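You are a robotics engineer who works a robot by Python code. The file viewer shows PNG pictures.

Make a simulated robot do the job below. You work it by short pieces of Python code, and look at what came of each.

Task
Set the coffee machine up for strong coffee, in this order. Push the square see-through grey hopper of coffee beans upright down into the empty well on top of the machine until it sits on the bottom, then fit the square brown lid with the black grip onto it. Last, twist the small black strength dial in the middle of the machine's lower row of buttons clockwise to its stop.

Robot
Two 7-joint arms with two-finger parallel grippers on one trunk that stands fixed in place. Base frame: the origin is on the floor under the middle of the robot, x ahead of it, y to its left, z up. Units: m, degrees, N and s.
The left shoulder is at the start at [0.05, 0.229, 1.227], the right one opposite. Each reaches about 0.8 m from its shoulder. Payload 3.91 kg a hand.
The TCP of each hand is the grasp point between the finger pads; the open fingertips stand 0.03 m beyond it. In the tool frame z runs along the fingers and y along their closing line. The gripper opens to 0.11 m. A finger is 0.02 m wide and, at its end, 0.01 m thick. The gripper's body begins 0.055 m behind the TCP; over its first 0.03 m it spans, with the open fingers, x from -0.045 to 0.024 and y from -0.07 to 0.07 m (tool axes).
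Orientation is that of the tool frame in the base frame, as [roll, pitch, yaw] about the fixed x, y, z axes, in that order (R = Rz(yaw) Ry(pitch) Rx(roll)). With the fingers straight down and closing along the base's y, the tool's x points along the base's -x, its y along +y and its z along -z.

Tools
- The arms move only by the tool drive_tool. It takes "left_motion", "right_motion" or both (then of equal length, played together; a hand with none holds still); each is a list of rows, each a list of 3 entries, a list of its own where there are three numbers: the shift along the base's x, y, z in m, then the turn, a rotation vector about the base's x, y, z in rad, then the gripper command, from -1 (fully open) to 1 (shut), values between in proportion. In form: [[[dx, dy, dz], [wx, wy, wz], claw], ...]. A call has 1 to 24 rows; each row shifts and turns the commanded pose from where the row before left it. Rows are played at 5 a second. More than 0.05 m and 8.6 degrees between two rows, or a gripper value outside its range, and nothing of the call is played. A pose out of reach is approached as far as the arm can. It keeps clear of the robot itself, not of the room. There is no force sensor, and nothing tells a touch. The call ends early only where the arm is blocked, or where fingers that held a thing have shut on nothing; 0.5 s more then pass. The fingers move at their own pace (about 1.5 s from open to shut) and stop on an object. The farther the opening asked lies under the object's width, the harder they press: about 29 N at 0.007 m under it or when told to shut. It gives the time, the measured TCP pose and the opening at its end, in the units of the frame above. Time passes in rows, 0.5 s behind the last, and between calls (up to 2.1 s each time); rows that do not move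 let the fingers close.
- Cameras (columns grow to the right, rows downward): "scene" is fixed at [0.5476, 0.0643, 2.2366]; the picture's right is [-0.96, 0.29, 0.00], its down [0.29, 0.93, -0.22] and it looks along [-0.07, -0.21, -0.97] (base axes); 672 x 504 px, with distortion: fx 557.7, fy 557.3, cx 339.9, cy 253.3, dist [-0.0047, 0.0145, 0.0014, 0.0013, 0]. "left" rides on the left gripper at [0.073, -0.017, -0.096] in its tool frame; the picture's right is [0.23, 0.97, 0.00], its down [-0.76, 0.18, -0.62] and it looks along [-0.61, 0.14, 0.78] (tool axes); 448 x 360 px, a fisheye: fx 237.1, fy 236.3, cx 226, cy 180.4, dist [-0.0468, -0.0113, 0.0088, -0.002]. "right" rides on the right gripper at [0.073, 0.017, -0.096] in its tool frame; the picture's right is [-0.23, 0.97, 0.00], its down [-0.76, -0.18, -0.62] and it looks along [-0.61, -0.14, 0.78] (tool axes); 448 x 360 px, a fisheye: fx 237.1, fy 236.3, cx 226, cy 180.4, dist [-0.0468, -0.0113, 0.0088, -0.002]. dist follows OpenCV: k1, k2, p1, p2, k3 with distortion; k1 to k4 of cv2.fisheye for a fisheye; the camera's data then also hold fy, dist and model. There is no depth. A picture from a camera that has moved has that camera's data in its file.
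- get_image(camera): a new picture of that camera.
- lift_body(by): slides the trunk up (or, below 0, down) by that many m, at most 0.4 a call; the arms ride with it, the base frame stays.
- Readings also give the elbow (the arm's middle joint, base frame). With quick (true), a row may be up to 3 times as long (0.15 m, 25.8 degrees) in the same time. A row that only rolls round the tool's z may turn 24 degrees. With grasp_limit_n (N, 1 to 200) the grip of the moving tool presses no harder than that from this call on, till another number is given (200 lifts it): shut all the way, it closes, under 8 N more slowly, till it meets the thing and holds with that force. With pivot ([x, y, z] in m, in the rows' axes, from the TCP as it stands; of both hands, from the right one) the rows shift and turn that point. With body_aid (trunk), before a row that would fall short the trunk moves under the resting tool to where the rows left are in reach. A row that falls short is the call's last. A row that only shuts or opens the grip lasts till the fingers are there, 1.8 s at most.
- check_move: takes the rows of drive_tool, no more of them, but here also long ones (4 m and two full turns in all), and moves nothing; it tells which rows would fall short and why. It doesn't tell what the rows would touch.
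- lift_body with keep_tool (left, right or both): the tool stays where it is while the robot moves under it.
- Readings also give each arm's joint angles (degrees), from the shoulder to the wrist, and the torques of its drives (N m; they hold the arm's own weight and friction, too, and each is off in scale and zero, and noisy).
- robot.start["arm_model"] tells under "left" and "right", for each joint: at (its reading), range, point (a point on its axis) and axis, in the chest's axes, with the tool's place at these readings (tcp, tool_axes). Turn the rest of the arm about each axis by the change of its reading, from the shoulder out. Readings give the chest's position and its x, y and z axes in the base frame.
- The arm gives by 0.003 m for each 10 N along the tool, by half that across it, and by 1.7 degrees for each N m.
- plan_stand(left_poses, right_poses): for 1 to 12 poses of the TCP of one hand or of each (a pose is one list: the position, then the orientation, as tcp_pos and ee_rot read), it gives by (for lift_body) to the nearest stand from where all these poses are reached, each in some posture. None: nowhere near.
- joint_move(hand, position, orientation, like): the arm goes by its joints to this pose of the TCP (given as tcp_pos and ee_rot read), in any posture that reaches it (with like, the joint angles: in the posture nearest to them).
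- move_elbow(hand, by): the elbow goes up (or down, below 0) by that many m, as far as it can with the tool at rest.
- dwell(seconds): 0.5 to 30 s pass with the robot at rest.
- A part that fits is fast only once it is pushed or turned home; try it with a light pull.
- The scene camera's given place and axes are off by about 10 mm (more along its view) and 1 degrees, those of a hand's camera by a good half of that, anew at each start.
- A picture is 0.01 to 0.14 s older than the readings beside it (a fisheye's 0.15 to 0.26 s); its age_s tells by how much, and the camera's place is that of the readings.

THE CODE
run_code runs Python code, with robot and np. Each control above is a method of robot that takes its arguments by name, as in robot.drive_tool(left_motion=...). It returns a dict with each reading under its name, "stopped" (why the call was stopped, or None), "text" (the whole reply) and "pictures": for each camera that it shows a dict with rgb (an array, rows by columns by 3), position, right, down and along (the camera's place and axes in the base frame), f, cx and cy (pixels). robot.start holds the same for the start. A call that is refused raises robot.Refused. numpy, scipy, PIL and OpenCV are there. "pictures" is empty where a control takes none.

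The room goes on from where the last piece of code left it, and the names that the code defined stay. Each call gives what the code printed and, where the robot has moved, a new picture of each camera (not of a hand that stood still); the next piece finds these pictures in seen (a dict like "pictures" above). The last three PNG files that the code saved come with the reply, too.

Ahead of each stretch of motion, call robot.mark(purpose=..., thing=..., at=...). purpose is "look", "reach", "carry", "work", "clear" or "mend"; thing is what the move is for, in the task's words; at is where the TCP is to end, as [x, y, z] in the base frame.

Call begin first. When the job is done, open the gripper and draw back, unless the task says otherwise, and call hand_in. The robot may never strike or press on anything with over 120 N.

Request:
begin()

```text
The code runs in /workdir/runs/start0.
clock: 0.0
left_tcp_pos: [0.277, 0.0799, 1.4353]
left_ee_rot: [-179.9, 0.1, 179.9]
left_grip_width: 0.1098
left_joint angles: [150.2, 22.9, -90.0, 83.5, -33.2, 115.2, -105.7]
left_joint torques: [7.09, 0.22, 3.47, -4.09, 0.06, 0.02, -0.01]
left_elbow: [0.1975, 0.3302, 1.4825]
right_tcp_pos: [0.2945, -0.1932, 1.4349]
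right_ee_rot: [180.0, -0.1, -180.0]
right_grip_width: 0.11
right_joint angles: [166.3, 35.1, -116.8, 87.5, -30.7, 115.2, -128.8]
right_joint torques: [6.79, -3.27, 2.89, -3.9, 0.03, -0.05, -0.01]
right_elbow: [0.1222, -0.3901, 1.4821]
trunk travel left (down, up): [-0.447, 0.056]
chest position: [0.0, 0.0011, 1.229]
chest axes: [[1.0, 0.0, 0.0], [0.0, 1.0, 0.0], [0.0, 0.0, 1.0]]
at 0 s; pictures: scene, right, left
```

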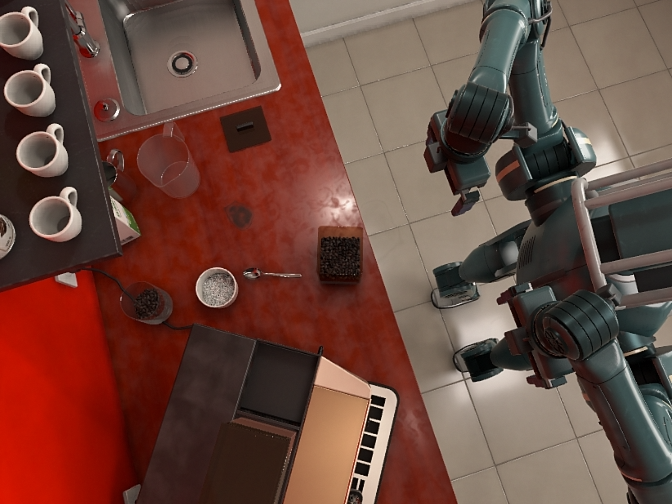

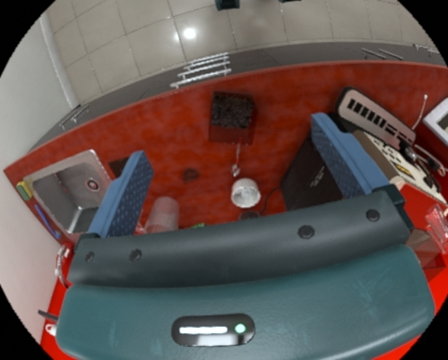

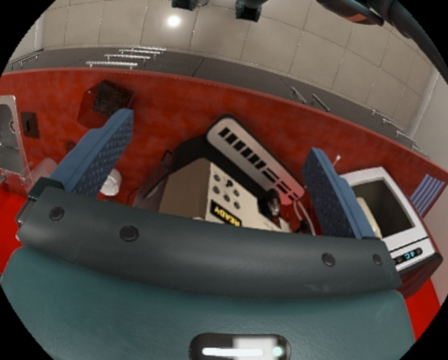

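```python
import cv2, json
from PIL import Image
S=robot.start
print(S.keys())
for k,v in S.items():
    if k not in('pictures',): print(k, v)
for c,p in S['pictures'].items():
    print(c,{k:(v if k!='rgb' else v.shape) for k,v in p.items()})
def up(p,name,box=None,s=3):
    im=Image.fromarray(np.asarray(p['rgb']).astype(np.uint8))
    if box: im=im.crop(box)
    im=im.resize((im.width*s,im.height*s),Image.LANCZOS); im.save(name)
up(S['pictures']['scene'],'a.png',(130,200,450,504),4)
up(S['pictures']['left'],'b.png',None,3)
up(S['pictures']['right'],'c.png',None,3)
```

```text
dict_keys(['stopped', 'text', 'clock', 'left_tcp_pos', 'left_ee_rot', 'left_grip_width', 'left_joint angles', 'left_joint torques', 'left_elbow', 'right_tcp_pos', 'right_ee_rot', 'right_grip_width', 'right_joint angles', 'right_joint torques', 'right_elbow', 'trunk travel left (down, up)', 'chest position', 'chest axes', 'pictures', 'arm_model'])
stopped None
text clock: 0.0
left_tcp_pos: [0.277, 0.0799, 1.4353]
left_ee_rot: [-179.9, 0.1, 179.9]
left_grip_width: 0.1098
left_joint angles: [150.2, 22.9, -90.0, 83.5, -33.2, 115.2, -105.7]
left_joint torques: [7.09, 0.22, 3.47, -4.09, 0.06, 0.02, -0.01]
left_elbow: [0.1975, 0.3302, 1.4825]
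right_tcp_pos: [0.2945, -0.1932, 1.4349]
right_ee_rot: [180.0, -0.1, -180.0]
right_grip_width: 0.11
right_joint angles: [166.3, 35.1, -116.8, 87.5, -30.7, 115.2, -128.8]
right_joint torques: [6.79, -3.27, 2.89, -3.9, 0.03, -0.05, -0.01]
right_elbow: [0.1222, -0.3901, 1.4821]
trunk travel left (down, up): [-0.447, 0.056]
chest position: [0.0, 0.0011, 1.229]
chest axes: [[1.0, 0.0, 0.0], [0.0, 1.0, 0.0], [0.0, 0.0, 1.0]]
clock 0.0
left_tcp_pos [0.277, 0.0799, 1.4353]
left_ee_rot [-179.9, 0.1, 179.9]
left_grip_width 0.1098
left_joint angles [150.2, 22.9, -90.0, 83.5, -33.2, 115.2, -105.7]
left_joint torques [7.09, 0.22, 3.47, -4.09, 0.06, 0.02, -0.01]
left_elbow [0.1975, 0.3302, 1.4825]
right_tcp_pos [0.2945, -0.1932, 1.4349]
right_ee_rot [180.0, -0.1, -180.0]
right_grip_width 0.11
right_joint angles [166.3, 35.1, -116.8, 87.5, -30.7, 115.2, -128.8]
right_joint torques [6.79, -3.27, 2.89, -3.9, 0.03, -0.05, -0.01]
right_elbow [0.1222, -0.3901, 1.4821]
trunk travel left (down, up) [-0.447, 0.056]
chest position [0.0, 0.0011, 1.229]
chest axes [[1.0, 0.0, 0.0], [0.0, 1.0, 0.0], [0.0, 0.0, 1.0]]
arm_model {'left': {'at': [150.25, 22.9, -90.03, 83.48, -33.22, 115.16, -105.69], 'range': [[-66.0, 170.0], [-23.0, 147.0], [-147.0, 147.0], [2.0, 144.0], [-164.0, 164.0], [-115.0, 115.0], [-172.0, 172.0]], 'point': [[0.05, 0.1646, 0.0], [0.05, 0.229, 0.0], [0.0925, 0.2652, 0.0744], [0.1956, 0.3312, 0.2547], [0.2277, 0.2574, 0.3107], [0.2775, 0.0797, 0.3977], [0.2775, 0.0796, 0.3427]], 'axis': [[0.0, -1.0, 0.0], [-0.8682, 0.0, 0.4963], [-0.4572, -0.3891, -0.7998], [0.8681, 0.0005, -0.4965], [-0.2442, 0.871, -0.4262], [0.963, 0.2695, -0.001], [0.0007, 0.0014, 1.0]], 'slides': [False, False, False, False, False, False, False], 'tcp': [0.2774, 0.0794, 0.2077], 'tool_axes': [[-1.0, 0.0009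, 0.0007], [0.0009, 1.0, -0.0014], [-0.0007, -0.0014, -1.0]]}, 'right': {'at': [166.3, 35.06, -116.8, 87.51, -30.74, 115.16, -128.82], 'range': [[-66.0, 170.0], [-23.0, 147.0], [-147.0, 147.0], [2.0, 144.0], [-164.0, 164.0], [-115.0, 115.0], [-172.0, 172.0]], 'point': [[0.05, -0.1646, 0.0], [0.05, -0.229, 0.0], [0.068, -0.2824, 0.074], [0.1213, -0.3924, 0.2544], [0.1792, -0.3369, 0.3108], [0.2949, -0.1931, 0.3976], [0.2949, -0.193, 0.3426]], 'axis': [[0.0, -1.0, 0.0], [0.9715, 0.0, -0.2369], [0.1939, -0.5744, 0.7953], [-0.8058, 0.3691, 0.463], [0.5674, 0.705, 0.4255], [-0.7792, 0.6268, 0.0005], [-0.0001, 0.0006, -1.0]], 'slides': [False, False, False, False, False, False, False], 'tcp': [0.2949, -0.1929, 0.2076], 'tool_axes': [[-1.0, -0.0001, 0.0001], [-0.0001, 1.0, 0.0006], [-0.0001, 0.0006, -1.0]]}}
scene {'position': array([0.5476, 0.0643, 2.2366]), 'right': array([-0.9558,  0.294 ,  0.    ]), 'down': array([ 0.2866,  0.9316, -0.2235]), 'along': array([-0.0657, -0.2136, -0.9747]), 'f': 557.7, 'cx': 339.9, 'cy': 253.3, 'fy': 557.3, 'dist': array([-0.0047,  0.0145,  0.0014,  0.0013,  0.    ]), 'model': 'radial', 'age_s': 0.074, 'rgb': (504, 672, 3)}
right {'position': array([ 0.2221, -0.1763,  1.5305]), 'right': array([2.271e-01, 9.739e-01, 5.000e-04]), 'down': array([ 0.7618, -0.1779,  0.6229]), 'along': array([ 0.6067, -0.1412, -0.7823]), 'f': 237.1, 'cx': 226.0, 'cy': 180.4, 'fy': 236.3, 'dist': array([-0.0468, -0.0113,  0.0088, -0.002 ]), 'model': 'fisheye', 'age_s': 0.245, 'rgb': (360, 448, 3)}
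left {'position': array([0.2042, 0.0637, 1.5315]), 'right': array([-0.2255,  0.9743, -0.001 ]), 'down': array([0.7617, 0.1769, 0.6234]), 'along': array([ 0.6075,  0.1399, -0.7819]), 'f': 237.1, 'cx': 226.0, 'cy': 180.4, 'fy': 236.3, 'dist': array([-0.0468, -0.0113,  0.0088, -0.002 ]), 'model': 'fisheye', 'age_s': 0.225, 'rgb': (360, 448, 3)}
at 0 s; pictures: a.png, b.png, c.png
```

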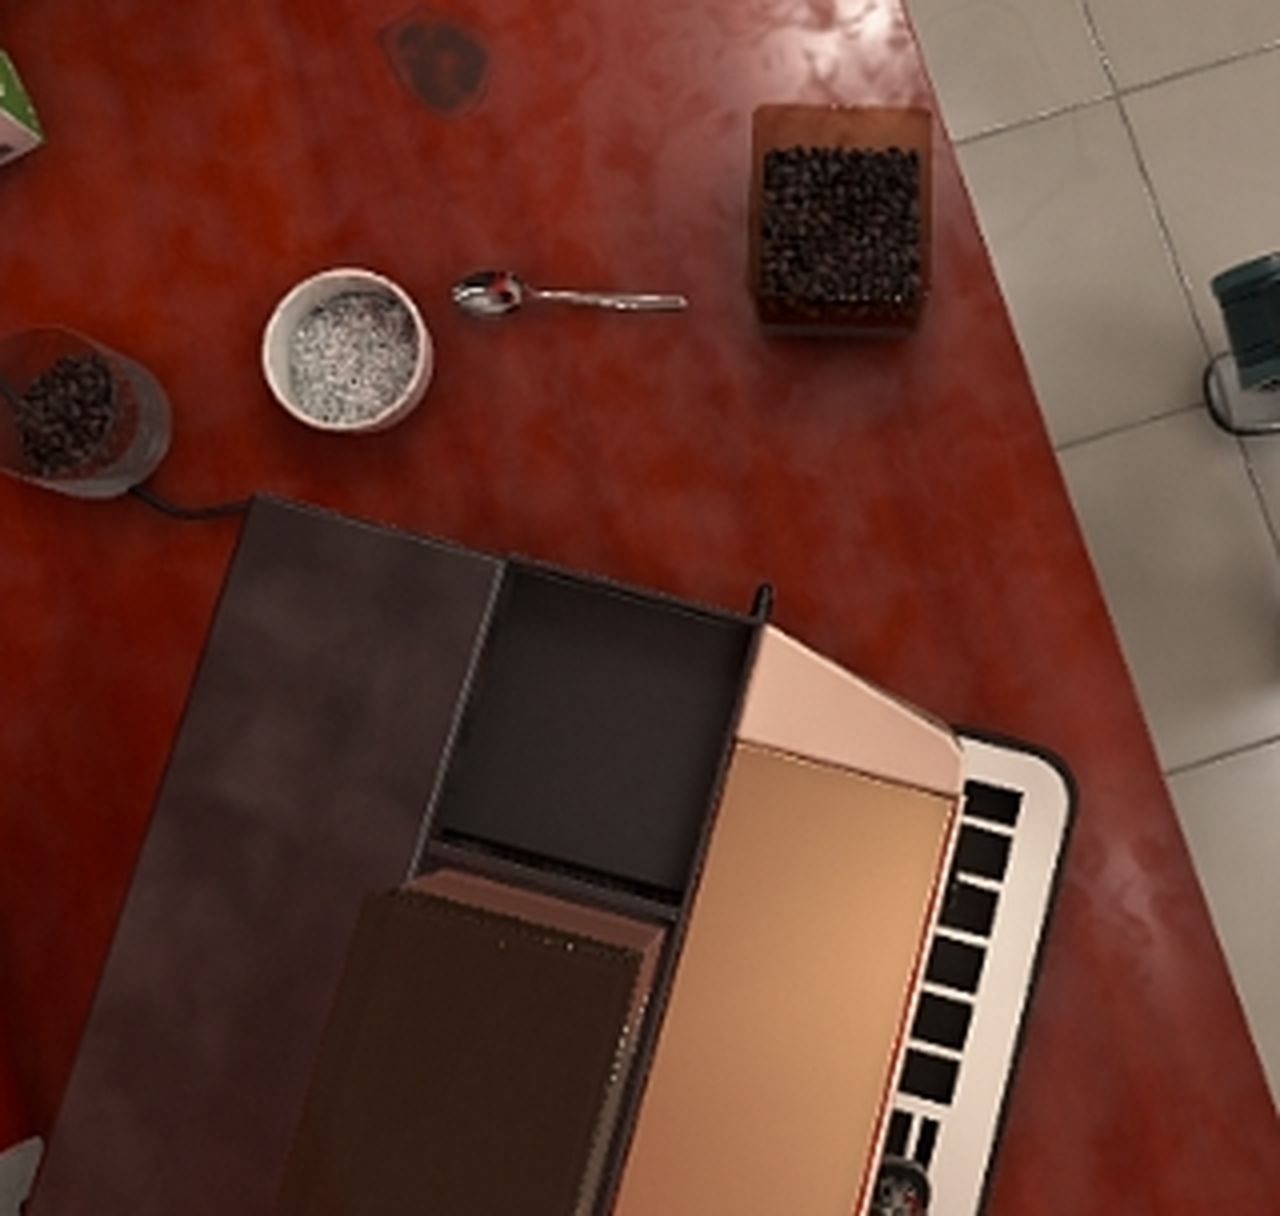

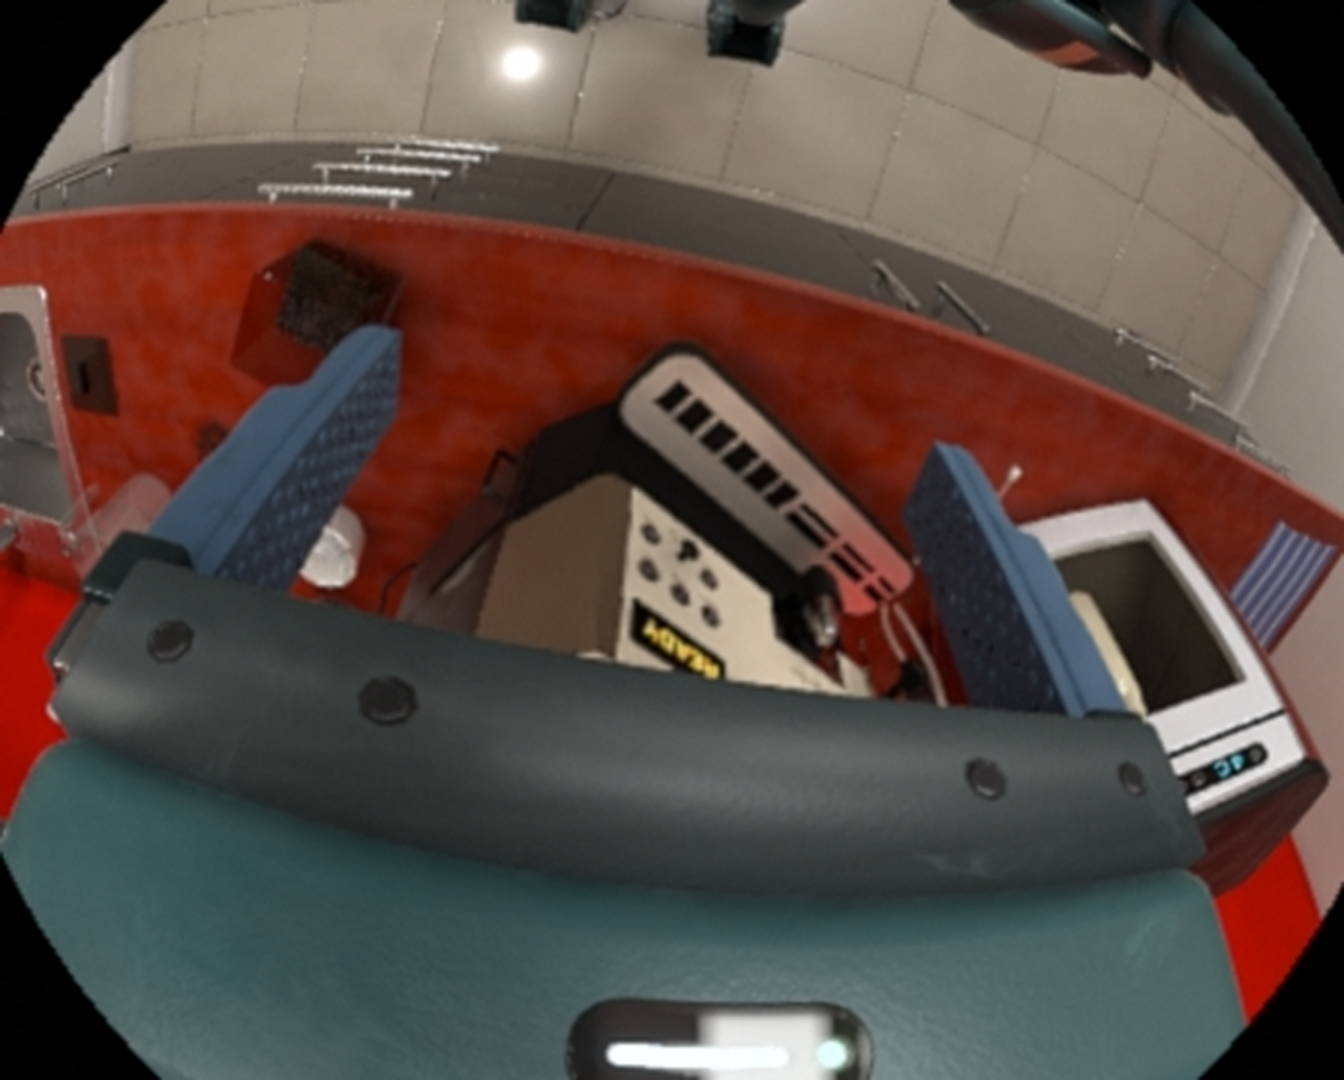

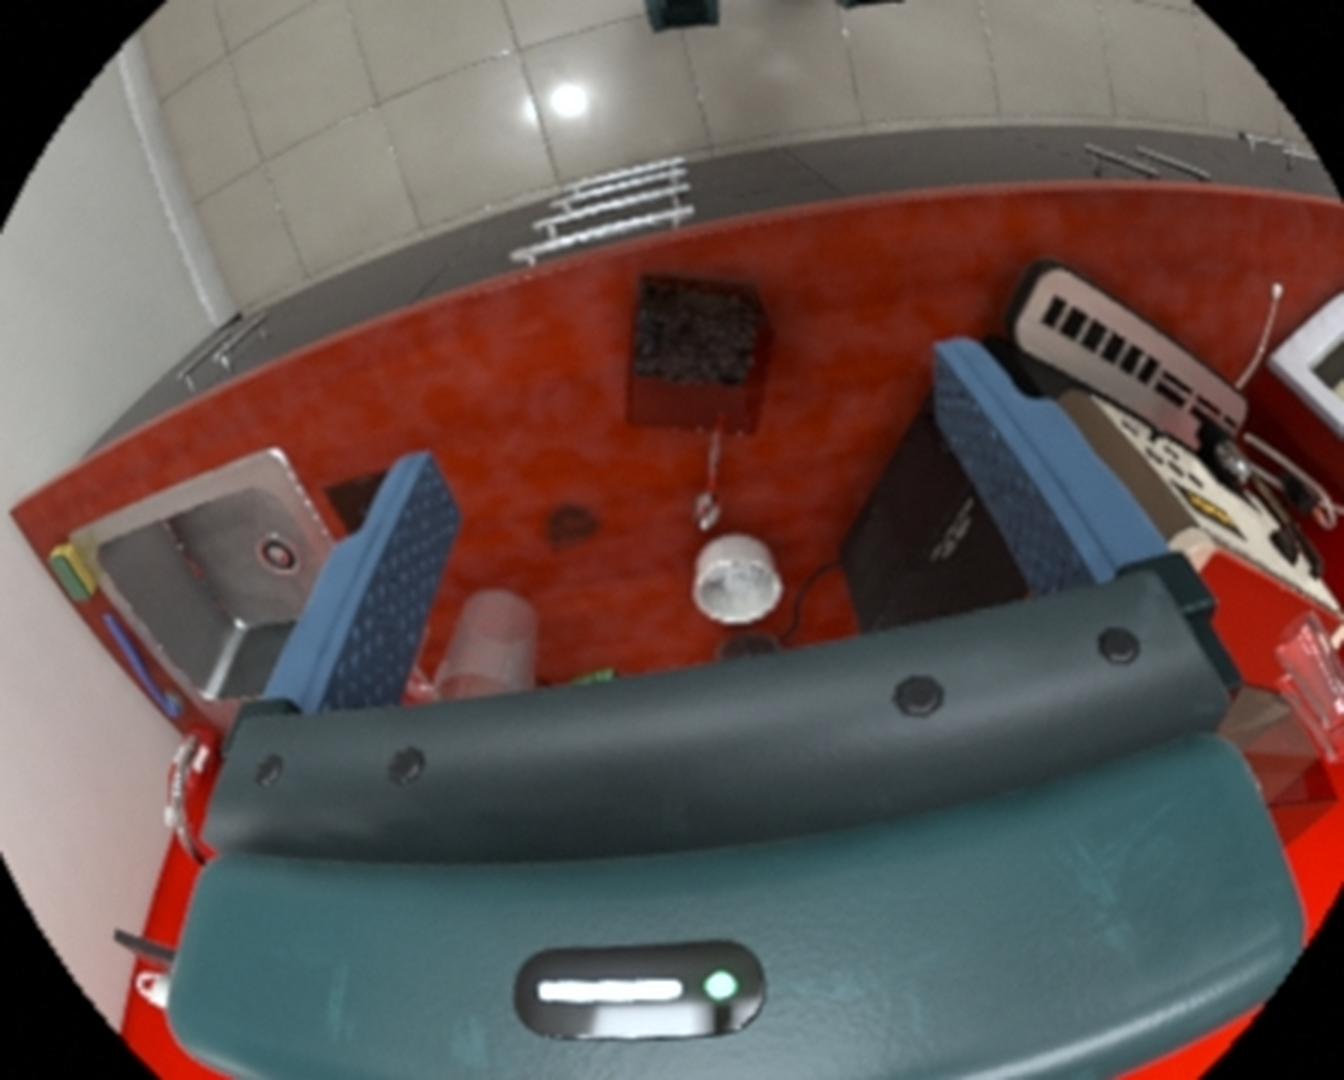

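```python
from scipy.spatial.transform import Rotation as Rot
from scipy.optimize import least_squares
np.set_printoptions(precision=4,suppress=True)
def Kof(p): return np.array([[p['f'],0,p['cx']],[0,p['fy'],p['cy']],[0,0,1.]])
def Rof(p):
    M=np.array([p['right'],p['down'],p['along']]).T
    U,_,Vt=np.linalg.svd(M); return U@Vt
def ray(p,u,v):
    pt=np.array([[[u,v]]],float)
    if p['model']=='fisheye': 
        x=(u-p['cx'])/p['f']; y=(v-p['cy'])/p['fy']; td=np.hypot(x,y); k=p['dist']; t=td
        for i in range(30): t=td/(1+k[0]*t**2+k[1]*t**4+k[2]*t**6+k[3]*t**8)
        d=np.array([np.sin(t)*x/max(td,1e-9),np.sin(t)*y/max(td,1e-9),np.cos(t)])
    else:
        n=cv2.undistortPoints(pt,Kof(p),np.array(p['dist']))[0,0]; d=np.array([n[0],n[1],1.])
    d=Rof(p)@d
    return np.array(p['position']),d/np.linalg.norm(d)
def proj(p,X):
    X=np.atleast_2d(np.array(X,float)); c=(X-np.array(p['position']))@Rof(p)
    if p['model']=='fisheye':
        r=np.hypot(c[:,0],c[:,1]); t=np.arctan2(r,c[:,2]); k=p['dist']
        td=t*(1+k[0]*t**2+k[1]*t**4+k[2]*t**6+k[3]*t**8)
        return np.c_[p['cx']+p['f']*td*c[:,0]/np.maximum(r,1e-9),p['cy']+p['fy']*td*c[:,1]/np.maximum(r,1e-9)]
    return cv2.projectPoints(c,np.zeros(3),np.zeros(3),Kof(p),np.array(p['dist']))[0][:,0]
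def onz(p,u,v,z):
    o,d=ray(p,u,v); return o+d*(z-o[2])/d[2]
def tri(*obs):
    A=np.zeros((3,3));b=np.zeros(3);rs=[]
    for p,u,v in obs:
        o,d=ray(p,u,v);M=np.eye(3)-np.outer(d,d);A+=M;b+=M@o;rs.append((o,M))
    X=np.linalg.solve(A,b)
    return X,np.array([np.linalg.norm(M@(X-o)) for o,M in rs])
from PIL import ImageDraw
def zoom(p,name,box,s=8,gamma=1.0,pts=None,lines=None,grid=10):
    a=np.asarray(p['rgb']).astype(float)/255
    a=(np.clip(a,0,1)**gamma*255).astype(np.uint8)
    im=Image.fromarray(a).crop(box); im=im.resize((im.width*s,im.height*s),Image.BICUBIC)
    d=ImageDraw.Draw(im)
    T=lambda u,v:((u-box[0]+.5)*s,(v-box[1]+.5)*s)
    if grid:
        for u in range(-(-box[0]//grid)*grid,box[2],grid):
            x=T(u,0)[0]; d.line([(x,0),(x,8)],fill=(0,255,255)); d.text((x+2,8),str(u),fill=(0,255,255))
            for v in range(-(-box[1]//grid)*grid,box[3],grid):
                y=T(0,v)[1]; d.ellipse([x-1,y-1,x+1,y+1],fill=(0,255,255))
        for v in range(-(-box[1]//grid)*grid,box[3],grid):
            y=T(0,v)[1]; d.text((2,y),str(v),fill=(0,255,255))
    if pts is not None:
        for u,v in proj(p,pts):
            x,y=T(u,v); d.ellipse([x-3,y-3,x+3,y+3],outline=(0,255,0))
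    if lines is not None:
        for L in lines:
            L=np.array(L,float); P=np.vstack([np.linspace(L[i],L[i+1],12) for i in range(len(L)-1)])
            d.line([T(*q) for q in proj(p,P)],fill=(0,255,0))
    im.save(name)
P0=S['pictures']
zoom(P0['scene'],'a.png',(305,215,380,295),12,0.6)
zoom(P0['right'],'b.png',(195,80,270,155),12,0.6)
zoom(P0['left'],'c.png',(65,70,145,140),12,0.6)
```

```text
at 0 s; pictures: a.png, b.png, c.png
```

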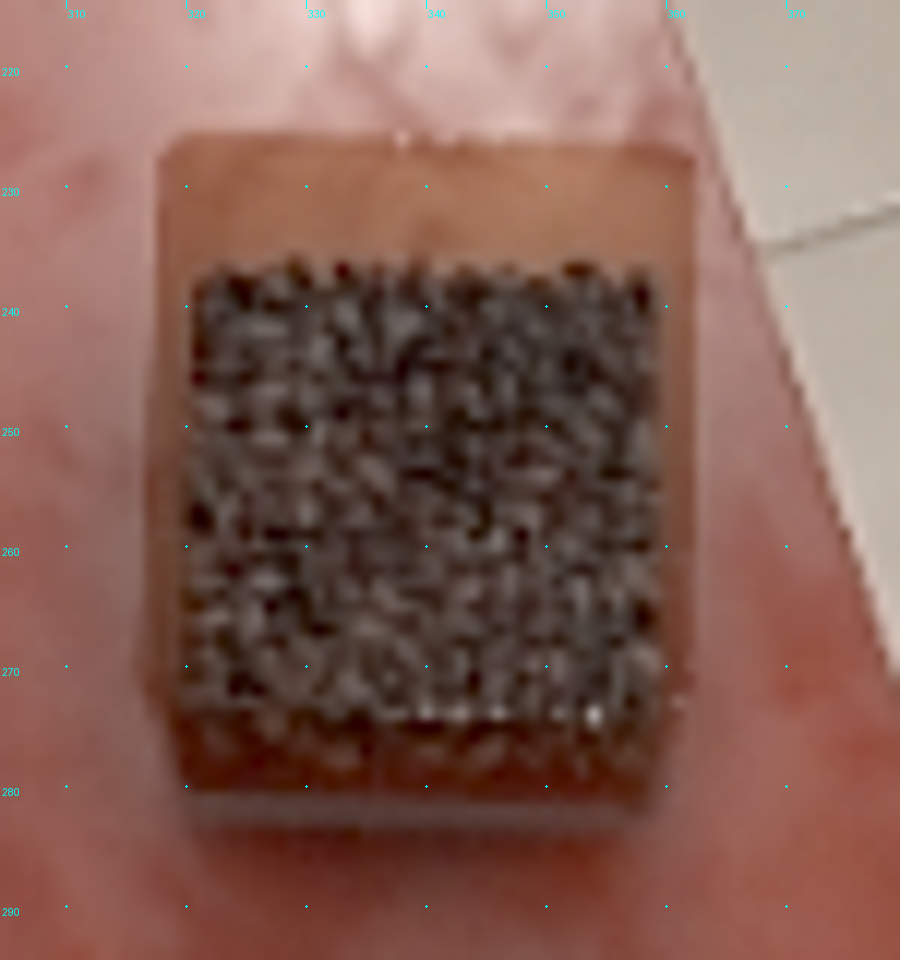

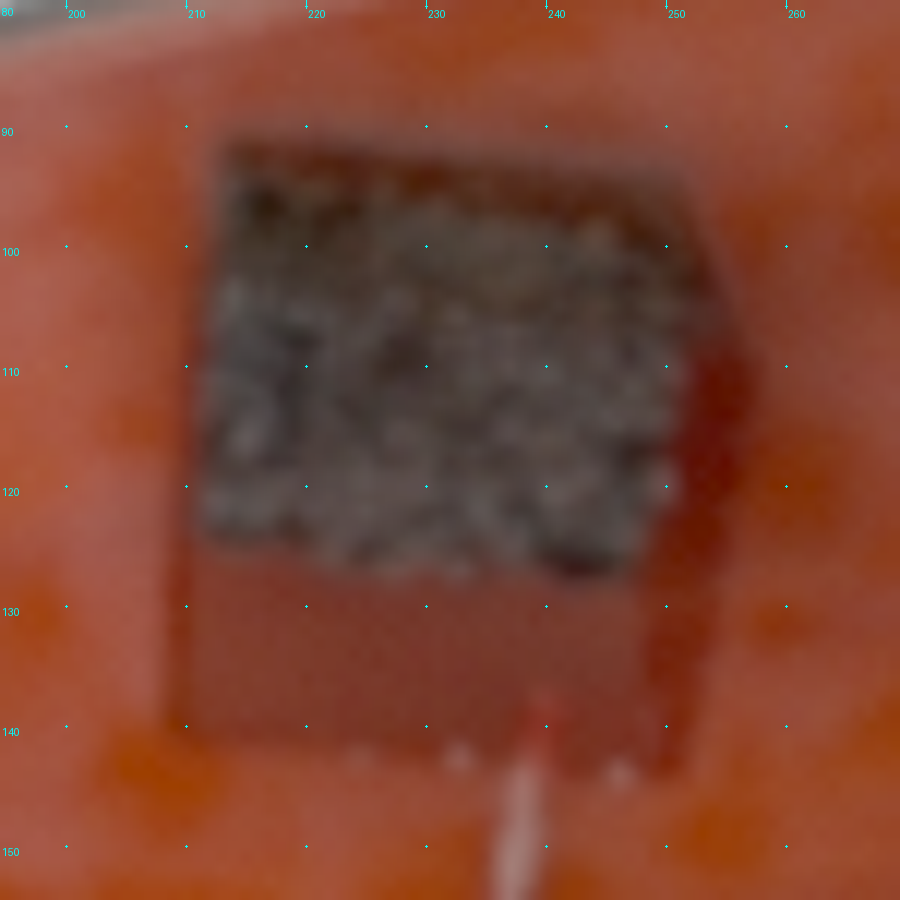

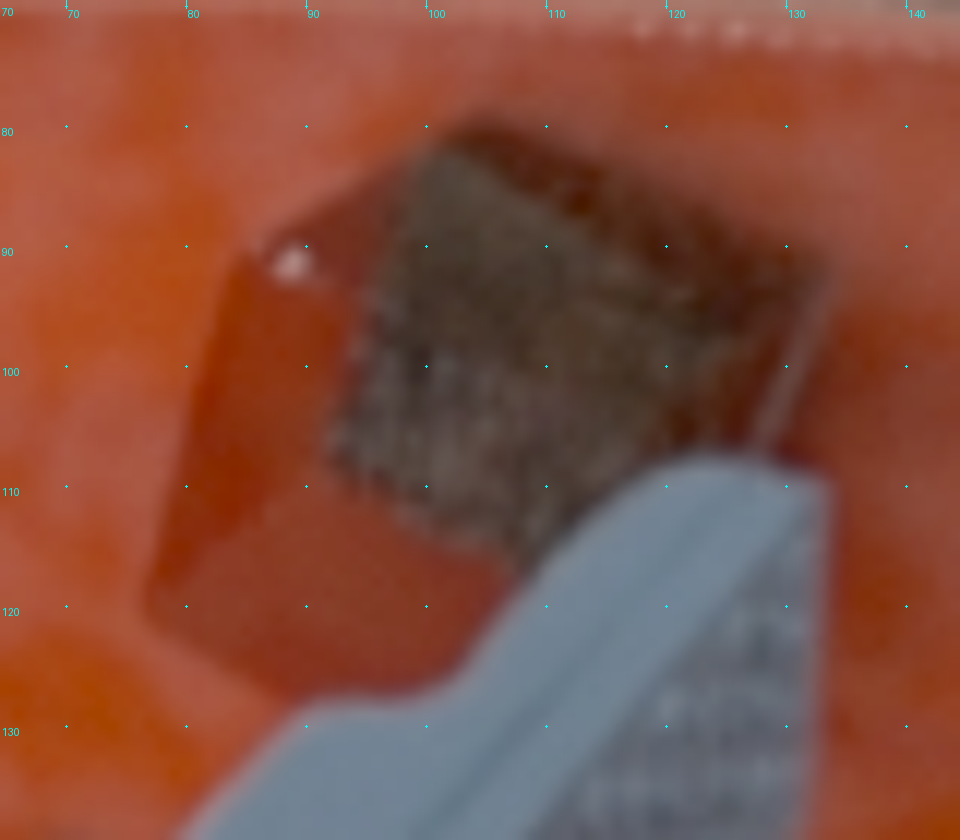

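```python
sc,rc,lc=P0['scene'],P0['right'],P0['left']
print('A',tri((sc,317.5,225.5),(rc,208.5,141),(lc,76,120)),tri((rc,208.5,141),(lc,76,120)))
print('B',tri((sc,362.5,227),(rc,211.5,102),(lc,85,89)))
print('C',tri((sc,362,274),(rc,258,108)))
print('D',tri((sc,316,272.5),(rc,251.5,145)))
print("B'",tri((rc,212.5,91),(lc,104,78.5)))
print("C'",tri((rc,251.5,94),(lc,134,91),(sc,358.5,284)))
print('stain',tri((sc,238.5,215),(rc,190.5,175),(lc,70,145.5)))
print('spoon bowl',tri((sc,252,273.2),(rc,235.5,170)))
print('drain',tri((sc,182,63.5),(rc,92.3,184.3)))
zoom(sc,'a.png',(210,95,285,165),12,0.6)
zoom(sc,'b.png',(180,315,410,504),6,0.5)
zoom(lc,'c.png',(150,105,330,245),7,0.7)
```

```text
A (array([ 0.4908, -0.2842,  1.0177]), array([0.006 , 0.0025, 0.0066])) (array([ 0.4791, -0.2787,  1.0363]), array([0.0002, 0.0002]))
B (array([ 0.3947, -0.2499,  1.0184]), array([0.0053, 0.0043, 0.0051]))
C (array([ 0.432 , -0.1465,  1.0069]), array([0.0015, 0.0015]))
D (array([ 0.5294, -0.1799,  1.0073]), array([0.0013, 0.0013]))
B' (array([ 0.3967, -0.2535,  0.9103]), array([0.0019, 0.0019]))
C' (array([ 0.4342, -0.1506,  0.8947]), array([0.0029, 0.0062, 0.0078]))
stain (array([ 0.6656, -0.4045,  0.8991]), array([0.0087, 0.0038, 0.01  ]))
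spoon bowl (array([ 0.6782, -0.2478,  0.8951]), array([0.0025, 0.0025]))
drain (array([ 0.7273, -0.9878,  0.7123]), array([0.0077, 0.0077]))
at 0 s; pictures: a.png, b.png, c.png
```

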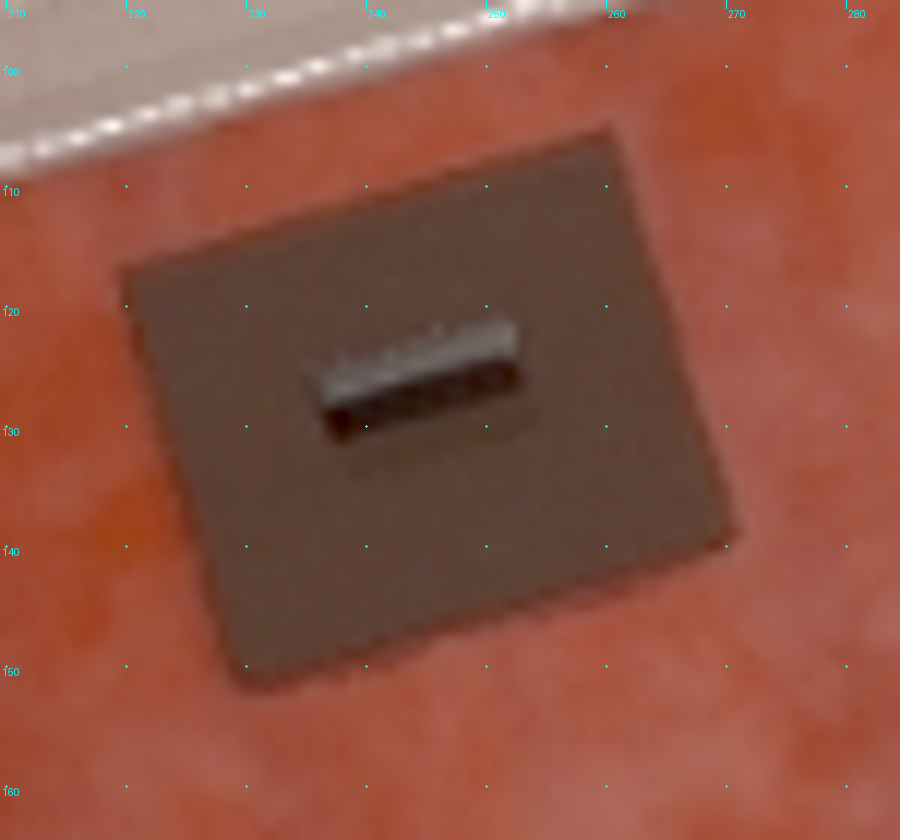

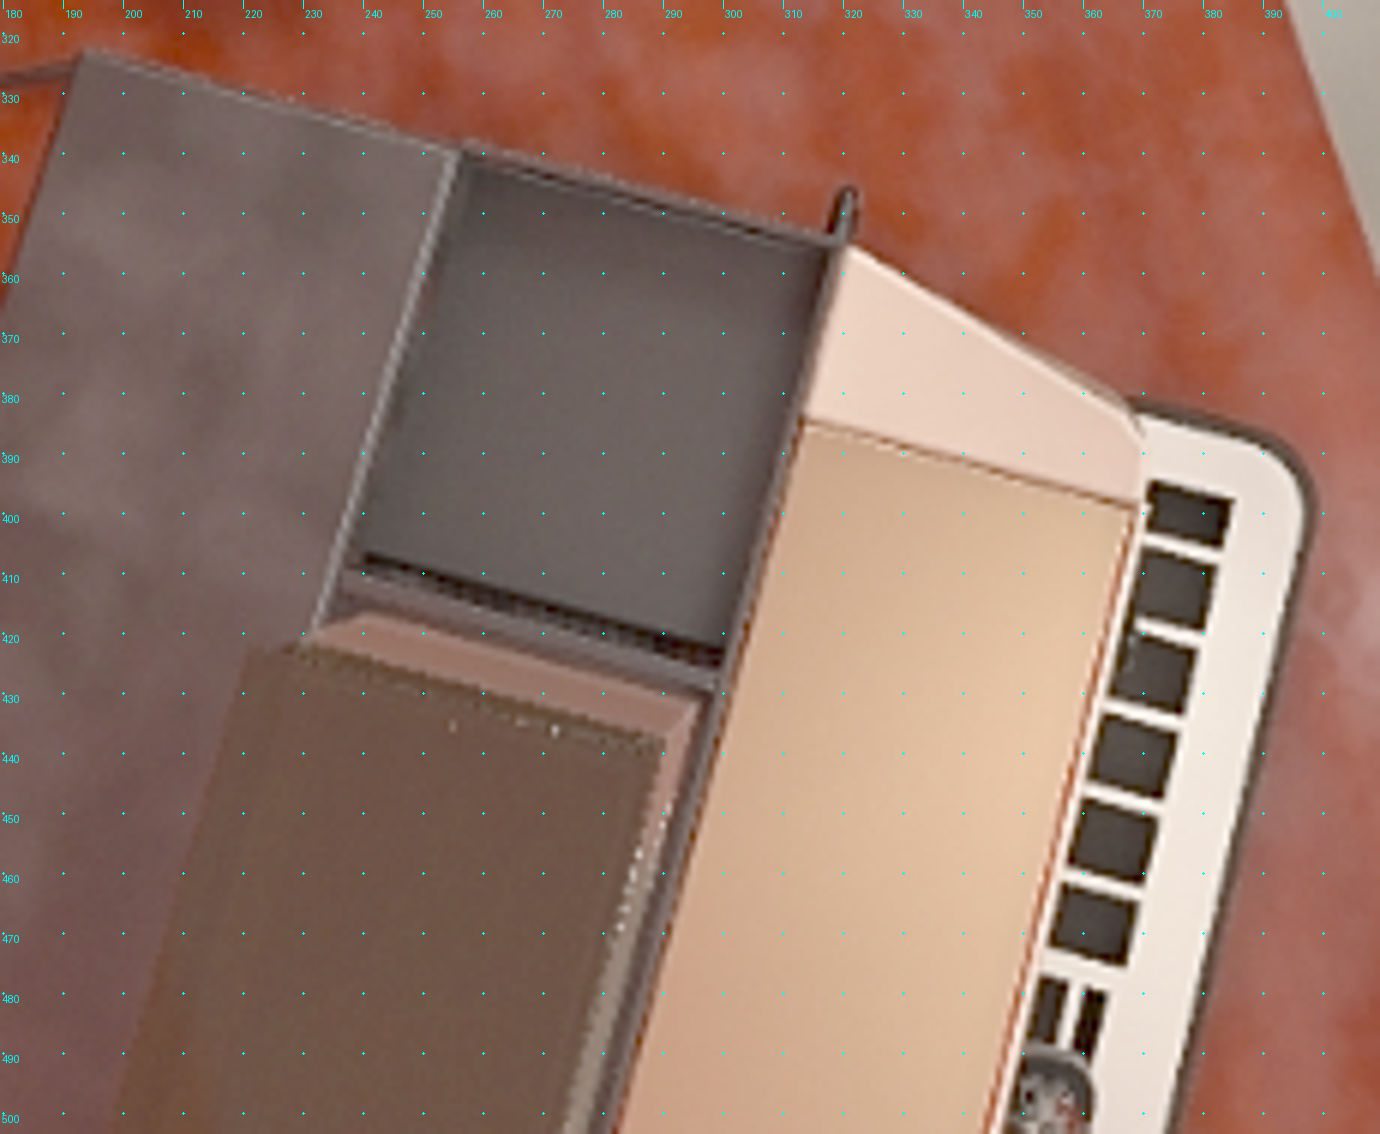

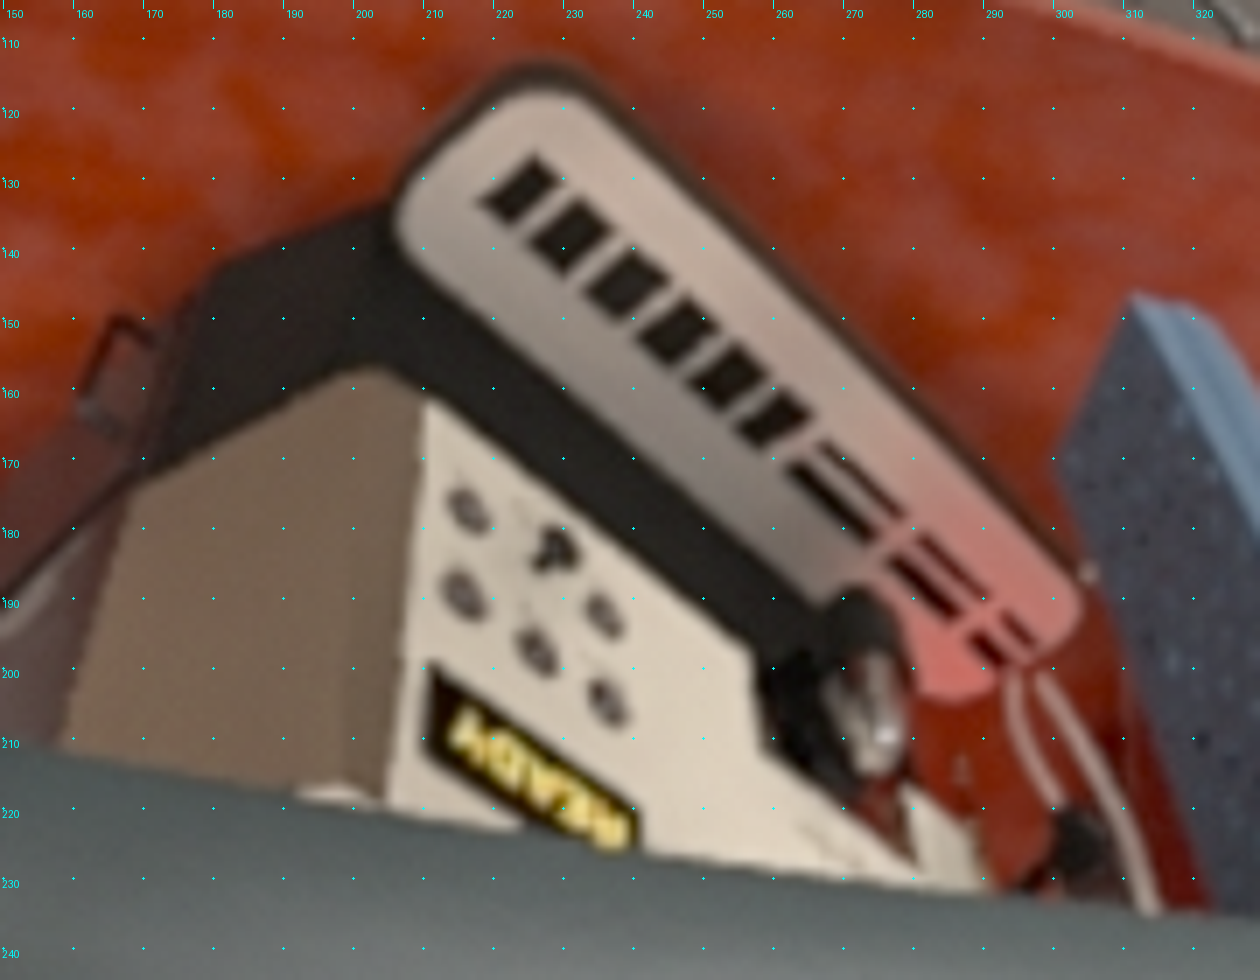

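```python
zoom(rc,'a.png',(320,75,448,280),6,0.7)
zoom(rc,'b.png',(90,135,170,205),10,0.7)
zoom(lc,'c.png',(0,90,70,160),12,0.7)
```

```text
at 0 s; pictures: a.png, b.png, c.png
```

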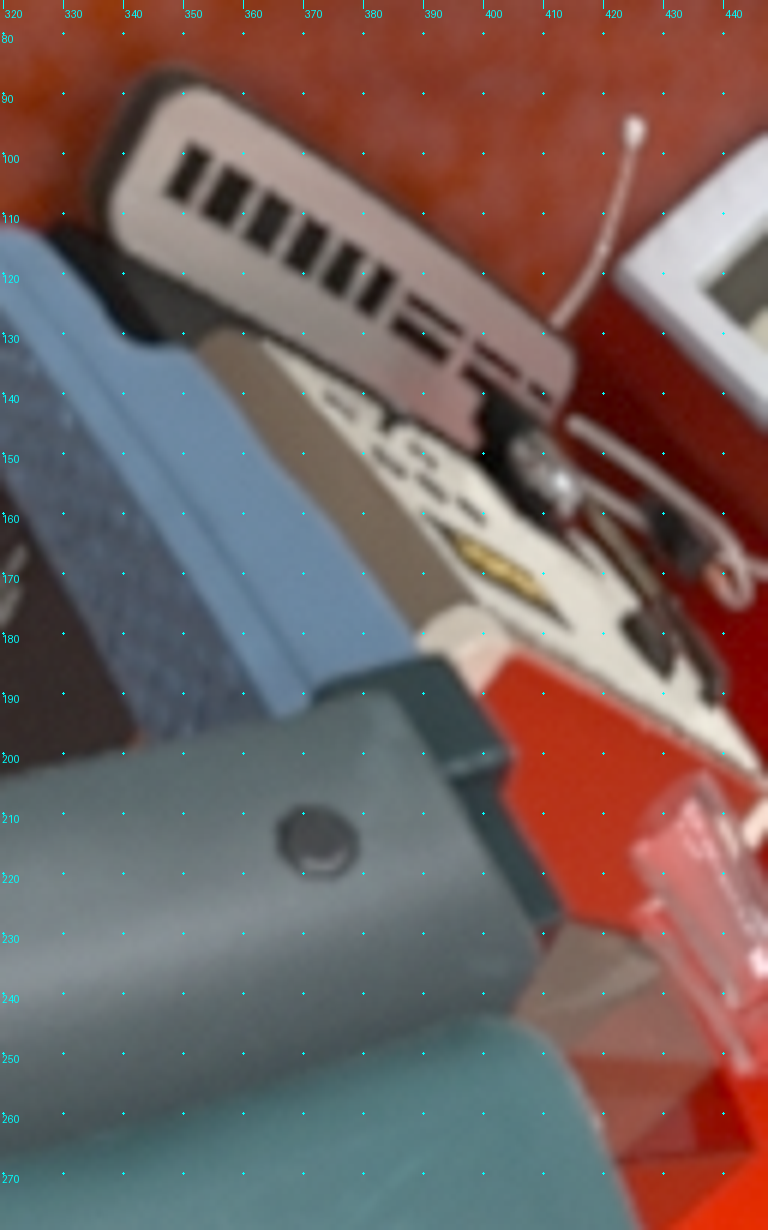

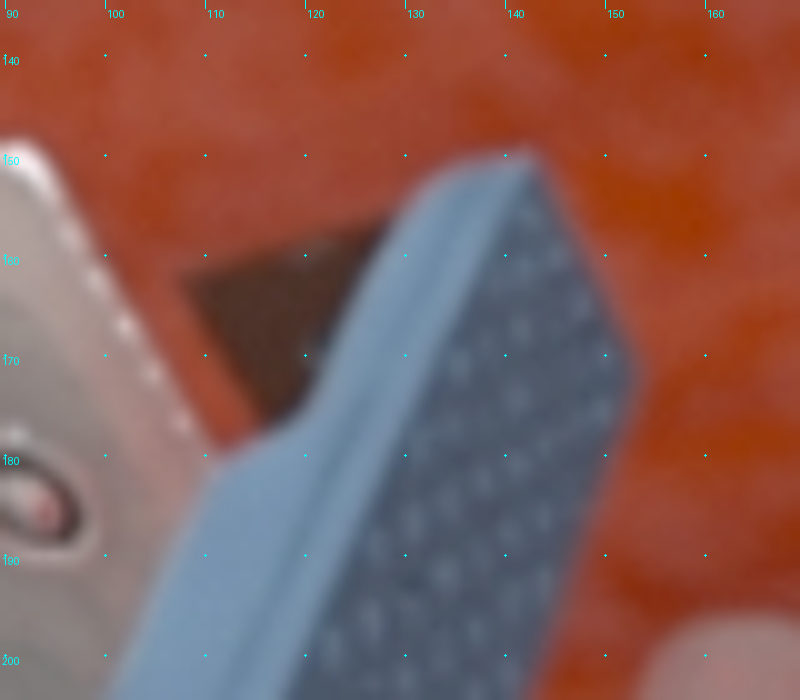

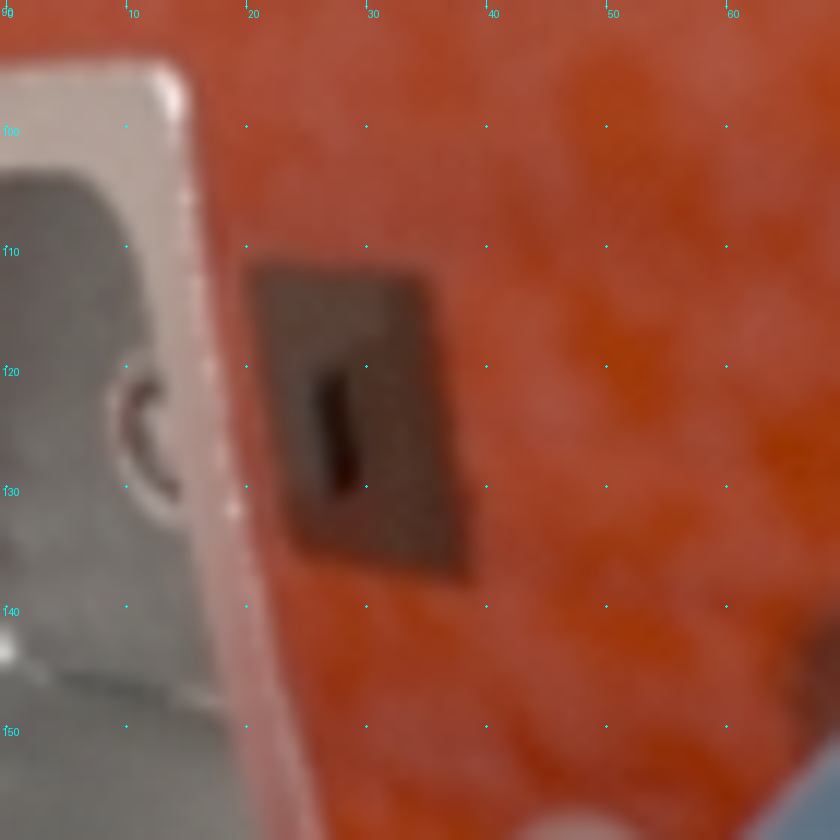

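```python
def adj(p,d):
    q=dict(p); R0=Rof(p); R=R0@Rot.from_rotvec(d[3:]).as_matrix()
    q['position']=np.array(p['position'])+R0@d[:3]; q['right'],q['down'],q['along']=R.T; return q
PIC={'s0':('scene',sc),'r0':('right',rc),'l0':('left',lc)}
OBS={
'hA':[('s0',317.5,225.5),('r0',208.5,141),('l0',76,120.5)],
'hB':[('s0',362.5,227),('r0',211.5,102),('l0',84.5,89.5)],
'hC':[('s0',362,274),('r0',258,108)],
'hD':[('s0',316,272.5),('r0',251.5,145)],
'hBb':[('r0',212.5,91),('l0',104,78.5)],
'hCb':[('r0',251.5,94),('l0',134,91),('s0',358.5,284)],
'stain':[('s0',238.5,215),('r0',190.5,175),('l0',70,145.5)],
'spoon':[('s0',252,273.2),('r0',235.5,170)],
'L1':[('s0',260.5,105),('l0',19.7,111.3),('r0',107,162)],
'L2':[('s0',271.3,139.5),('l0',35.5,112.3)],
'L3':[('s0',229.5,153),('l0',39,138.5)],
'L4':[('s0',219.3,116.8),('l0',23.5,135.5)],
'sl1':[('s0',385.5,397.5),('l0',225.5,126.3),('r0',351,97.5)],
'sl6':[('s0',367,475.7),('l0',265.5,163),('r0',385.5,120.5)],
'topc':[('s0',368.5,399.5),('r0',404.5,183)],
'dial':[('l0',228.5,183),('r0',383,145)],
'disp':[('l0',211,198.5),('r0',389.5,159.5)],
'pan':[('l0',210.3,161.5),('r0',363,131)],
'b1':[('l0',216.3,177.3),('r0',376,142)],
'b3':[('l0',235.7,192.7),('r0',389.7,150)],
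'b4':[('l0',215.6,189.6),('r0',384.5,151.7)],
'b5':[('l0',226.3,197.7),('r0',391.3,156)],
'b6':[('l0',236.3,205),('r0',397.7,159.5)],
}
CAMS=['scene','right','left']
def bundle(sig=0.7,verbose=True):
    names=list(OBS)
    X0=np.array([tri(*[(PIC[k][1],u,v) for k,u,v in OBS[n]])[0] for n in names])
    pri={'scene':np.array([.007,.007,.012,.012,.012,.012]),'right':np.array([.004,.004,.005,.007,.007,.007])}; pri['left']=pri['right']
    def res(x):
        D={c:x[6*i:6*i+6] for i,c in enumerate(CAMS)}; X=x[18:].reshape(-1,3)
        r=[D[c]/pri[c] for c in CAMS]
        for k,(c,p) in PIC.items():
            idx=[(i,u,v) for i,n in enumerate(names) for kk,u,v in OBS[n] if kk==k]
            if not idx: continue
            a=np.array(idx); r.append(((proj(adj(p,D[c]),X[a[:,0].astype(int)])-a[:,1:])/sig).ravel())
        return np.concatenate(r)
    s=least_squares(res,np.r_[np.zeros(18),X0.ravel()],loss='soft_l1',f_scale=2,x_scale=0.01)
    D={c:s.x[6*i:6*i+6] for i,c in enumerate(CAMS)}; X=dict(zip(names,s.x[18:].reshape(-1,3)))
    C=np.sqrt(np.diag(np.linalg.inv(s.jac.T@s.jac)))[18:].reshape(-1,3)
    if verbose:
        for c in CAMS: print(c,D[c])
        for i,n in enumerate(names): print(n,X[n],'sd',C[i].round(4),[ (k,(proj(adj(PIC[k][1],D[PIC[k][0]]),X[n])[0]-[u,v]).round(1).tolist()) for k,u,v in OBS[n]])
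    return D,X
D,X=bundle()
s1=adj(sc,D['scene'])
zt=X['topc'][2]
W=[onz(s1,u,v,zt) for u,v in [(256.5,339.5),(318.5,355.5),(299.5,426),(236.5,408.5)]]
print(np.array(W),[np.linalg.norm(W[i]-W[i-1]) for i in range(4)])
```

```text
scene [-0.001  -0.0016  0.0063  0.0038  0.0037  0.0055]
right [-0.0012  0.0027 -0.0041 -0.0031  0.0037  0.0044]
left [ 0.0021 -0.0017  0.0041  0.003   0.0007 -0.0045]
hA [ 0.4889 -0.2826  1.0232] sd [0.0061 0.0055 0.0104] [('s0', [0.2, 0.2]), ('r0', [-0.6, -0.2]), ('l0', [0.2, 0.7])]
hB [ 0.3933 -0.2487  1.0246] sd [0.0052 0.0051 0.0104] [('s0', [0.3, 0.1]), ('r0', [-0.2, 0.9]), ('l0', [0.3, -0.4])]
hC [ 0.4285 -0.1472  1.0264] sd [0.0054 0.0043 0.0105] [('s0', [-0.1, -0.1]), ('r0', [0.1, -0.1])]
hD [ 0.5238 -0.1802  1.0265] sd [0.0064 0.0046 0.0103] [('s0', [0.1, 0.1]), ('r0', [-0.1, 0.1])]
hBb [ 0.3997 -0.2531  0.9047] sd [0.0061 0.0059 0.0143] [('r0', [0.0, 0.0]), ('l0', [-0.0, -0.0])]
hCb [ 0.4316 -0.1494  0.9036] sd [0.0058 0.0048 0.0129] [('r0', [0.3, -0.4]), ('l0', [0.6, 0.4]), ('s0', [-0.2, -0.9])]
stain [ 0.662  -0.4018  0.9052] sd [0.0089 0.0077 0.0133] [('s0', [0.2, -0.2]), ('r0', [-0.6, -0.2]), ('l0', [1.0, 0.9])]
spoon [ 0.6686 -0.2466  0.9183] sd [0.0087 0.0058 0.0128] [('s0', [-0.0, -0.1]), ('r0', [0.1, -0.0])]
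L1 [ 0.5306 -0.6689  0.9147] sd [0.0077 0.0119 0.0139] [('s0', [-0.1, -0.1]), ('l0', [-0.4, -0.4]), ('r0', [0.5, 0.0])]
L2 [ 0.5307 -0.567   0.9138] sd [0.0075 0.0103 0.0143] [('s0', [-0.2, 0.3]), ('l0', [-0.6, -0.4])]
L3 [ 0.6409 -0.5615  0.9189] sd [0.0088 0.0103 0.0142] [('s0', [-0.0, 0.0]), ('l0', [-0.1, -0.0])]
L4 [ 0.6406 -0.6675  0.9158] sd [0.0091 0.0122 0.0148] [('s0', [-0.0, 0.1]), ('l0', [-0.1, -0.1])]
sl1 [0.4589 0.1213 0.9727] sd [0.0059 0.005  0.0112] [('s0', [0.1, 0.4]), ('l0', [-0.5, -0.5]), ('r0', [0.1, 0.4])]
sl6 [0.5476 0.2614 0.9674] sd [0.007  0.0066 0.0116] [('s0', [-0.1, -0.0]), ('l0', [-0.1, -0.2]), ('r0', [0.4, -0.0])]
topc [0.5083 0.1005 1.2753] sd [0.0054 0.0044 0.0061] [('s0', [-0.2, -0.1]), ('r0', [0.2, -0.1])]
dial [0.5295 0.1468 1.1155] sd [0.0074 0.0054 0.0099] [('l0', [-0.0, 0.3]), ('r0', [-0.1, -0.3])]
disp [0.5069 0.107  1.2005] sd [0.0066 0.0046 0.0079] [('l0', [-0.0, 0.3]), ('r0', [-0.1, -0.4])]
pan [0.5011 0.0982 1.0856] sd [0.0068 0.0048 0.01  ] [('l0', [0.0, -0.0]), ('r0', [0.0, 0.0])]
b1 [0.5114 0.1156 1.1255] sd [0.0069 0.0049 0.0094] [('l0', [0.0, -0.1]), ('r0', [0.0, 0.1])]
b3 [0.5442 0.1673 1.1245] sd [0.0078 0.0057 0.0099] [('l0', [0.0, -0.4]), ('r0', [0.1, 0.5])]
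b4 [0.5116 0.1156 1.1664] sd [0.0068 0.0048 0.0086] [('l0', [-0.0, 0.1]), ('r0', [-0.0, -0.1])]
b5 [0.5295 0.1419 1.1646] sd [0.0072 0.0051 0.0088] [('l0', [0.0, -0.0]), ('r0', [0.0, 0.0])]
b6 [0.545  0.1676 1.1642] sd [0.0077 0.0056 0.0091] [('l0', [0.0, -0.2]), ('r0', [0.1, 0.2])]
[[ 0.6589 -0.0498  1.2753]
 [ 0.5662  0.0073  1.2753]
 [ 0.6292  0.1068  1.2753]
 [ 0.7206  0.0491  1.2753]] [np.float64(0.11665179919044318), np.float64(0.10883953128680413), np.float64(0.11779192828974971), np.float64(0.10810756287941137)]
at 0 s; pictures: none, as the robot has not moved
```

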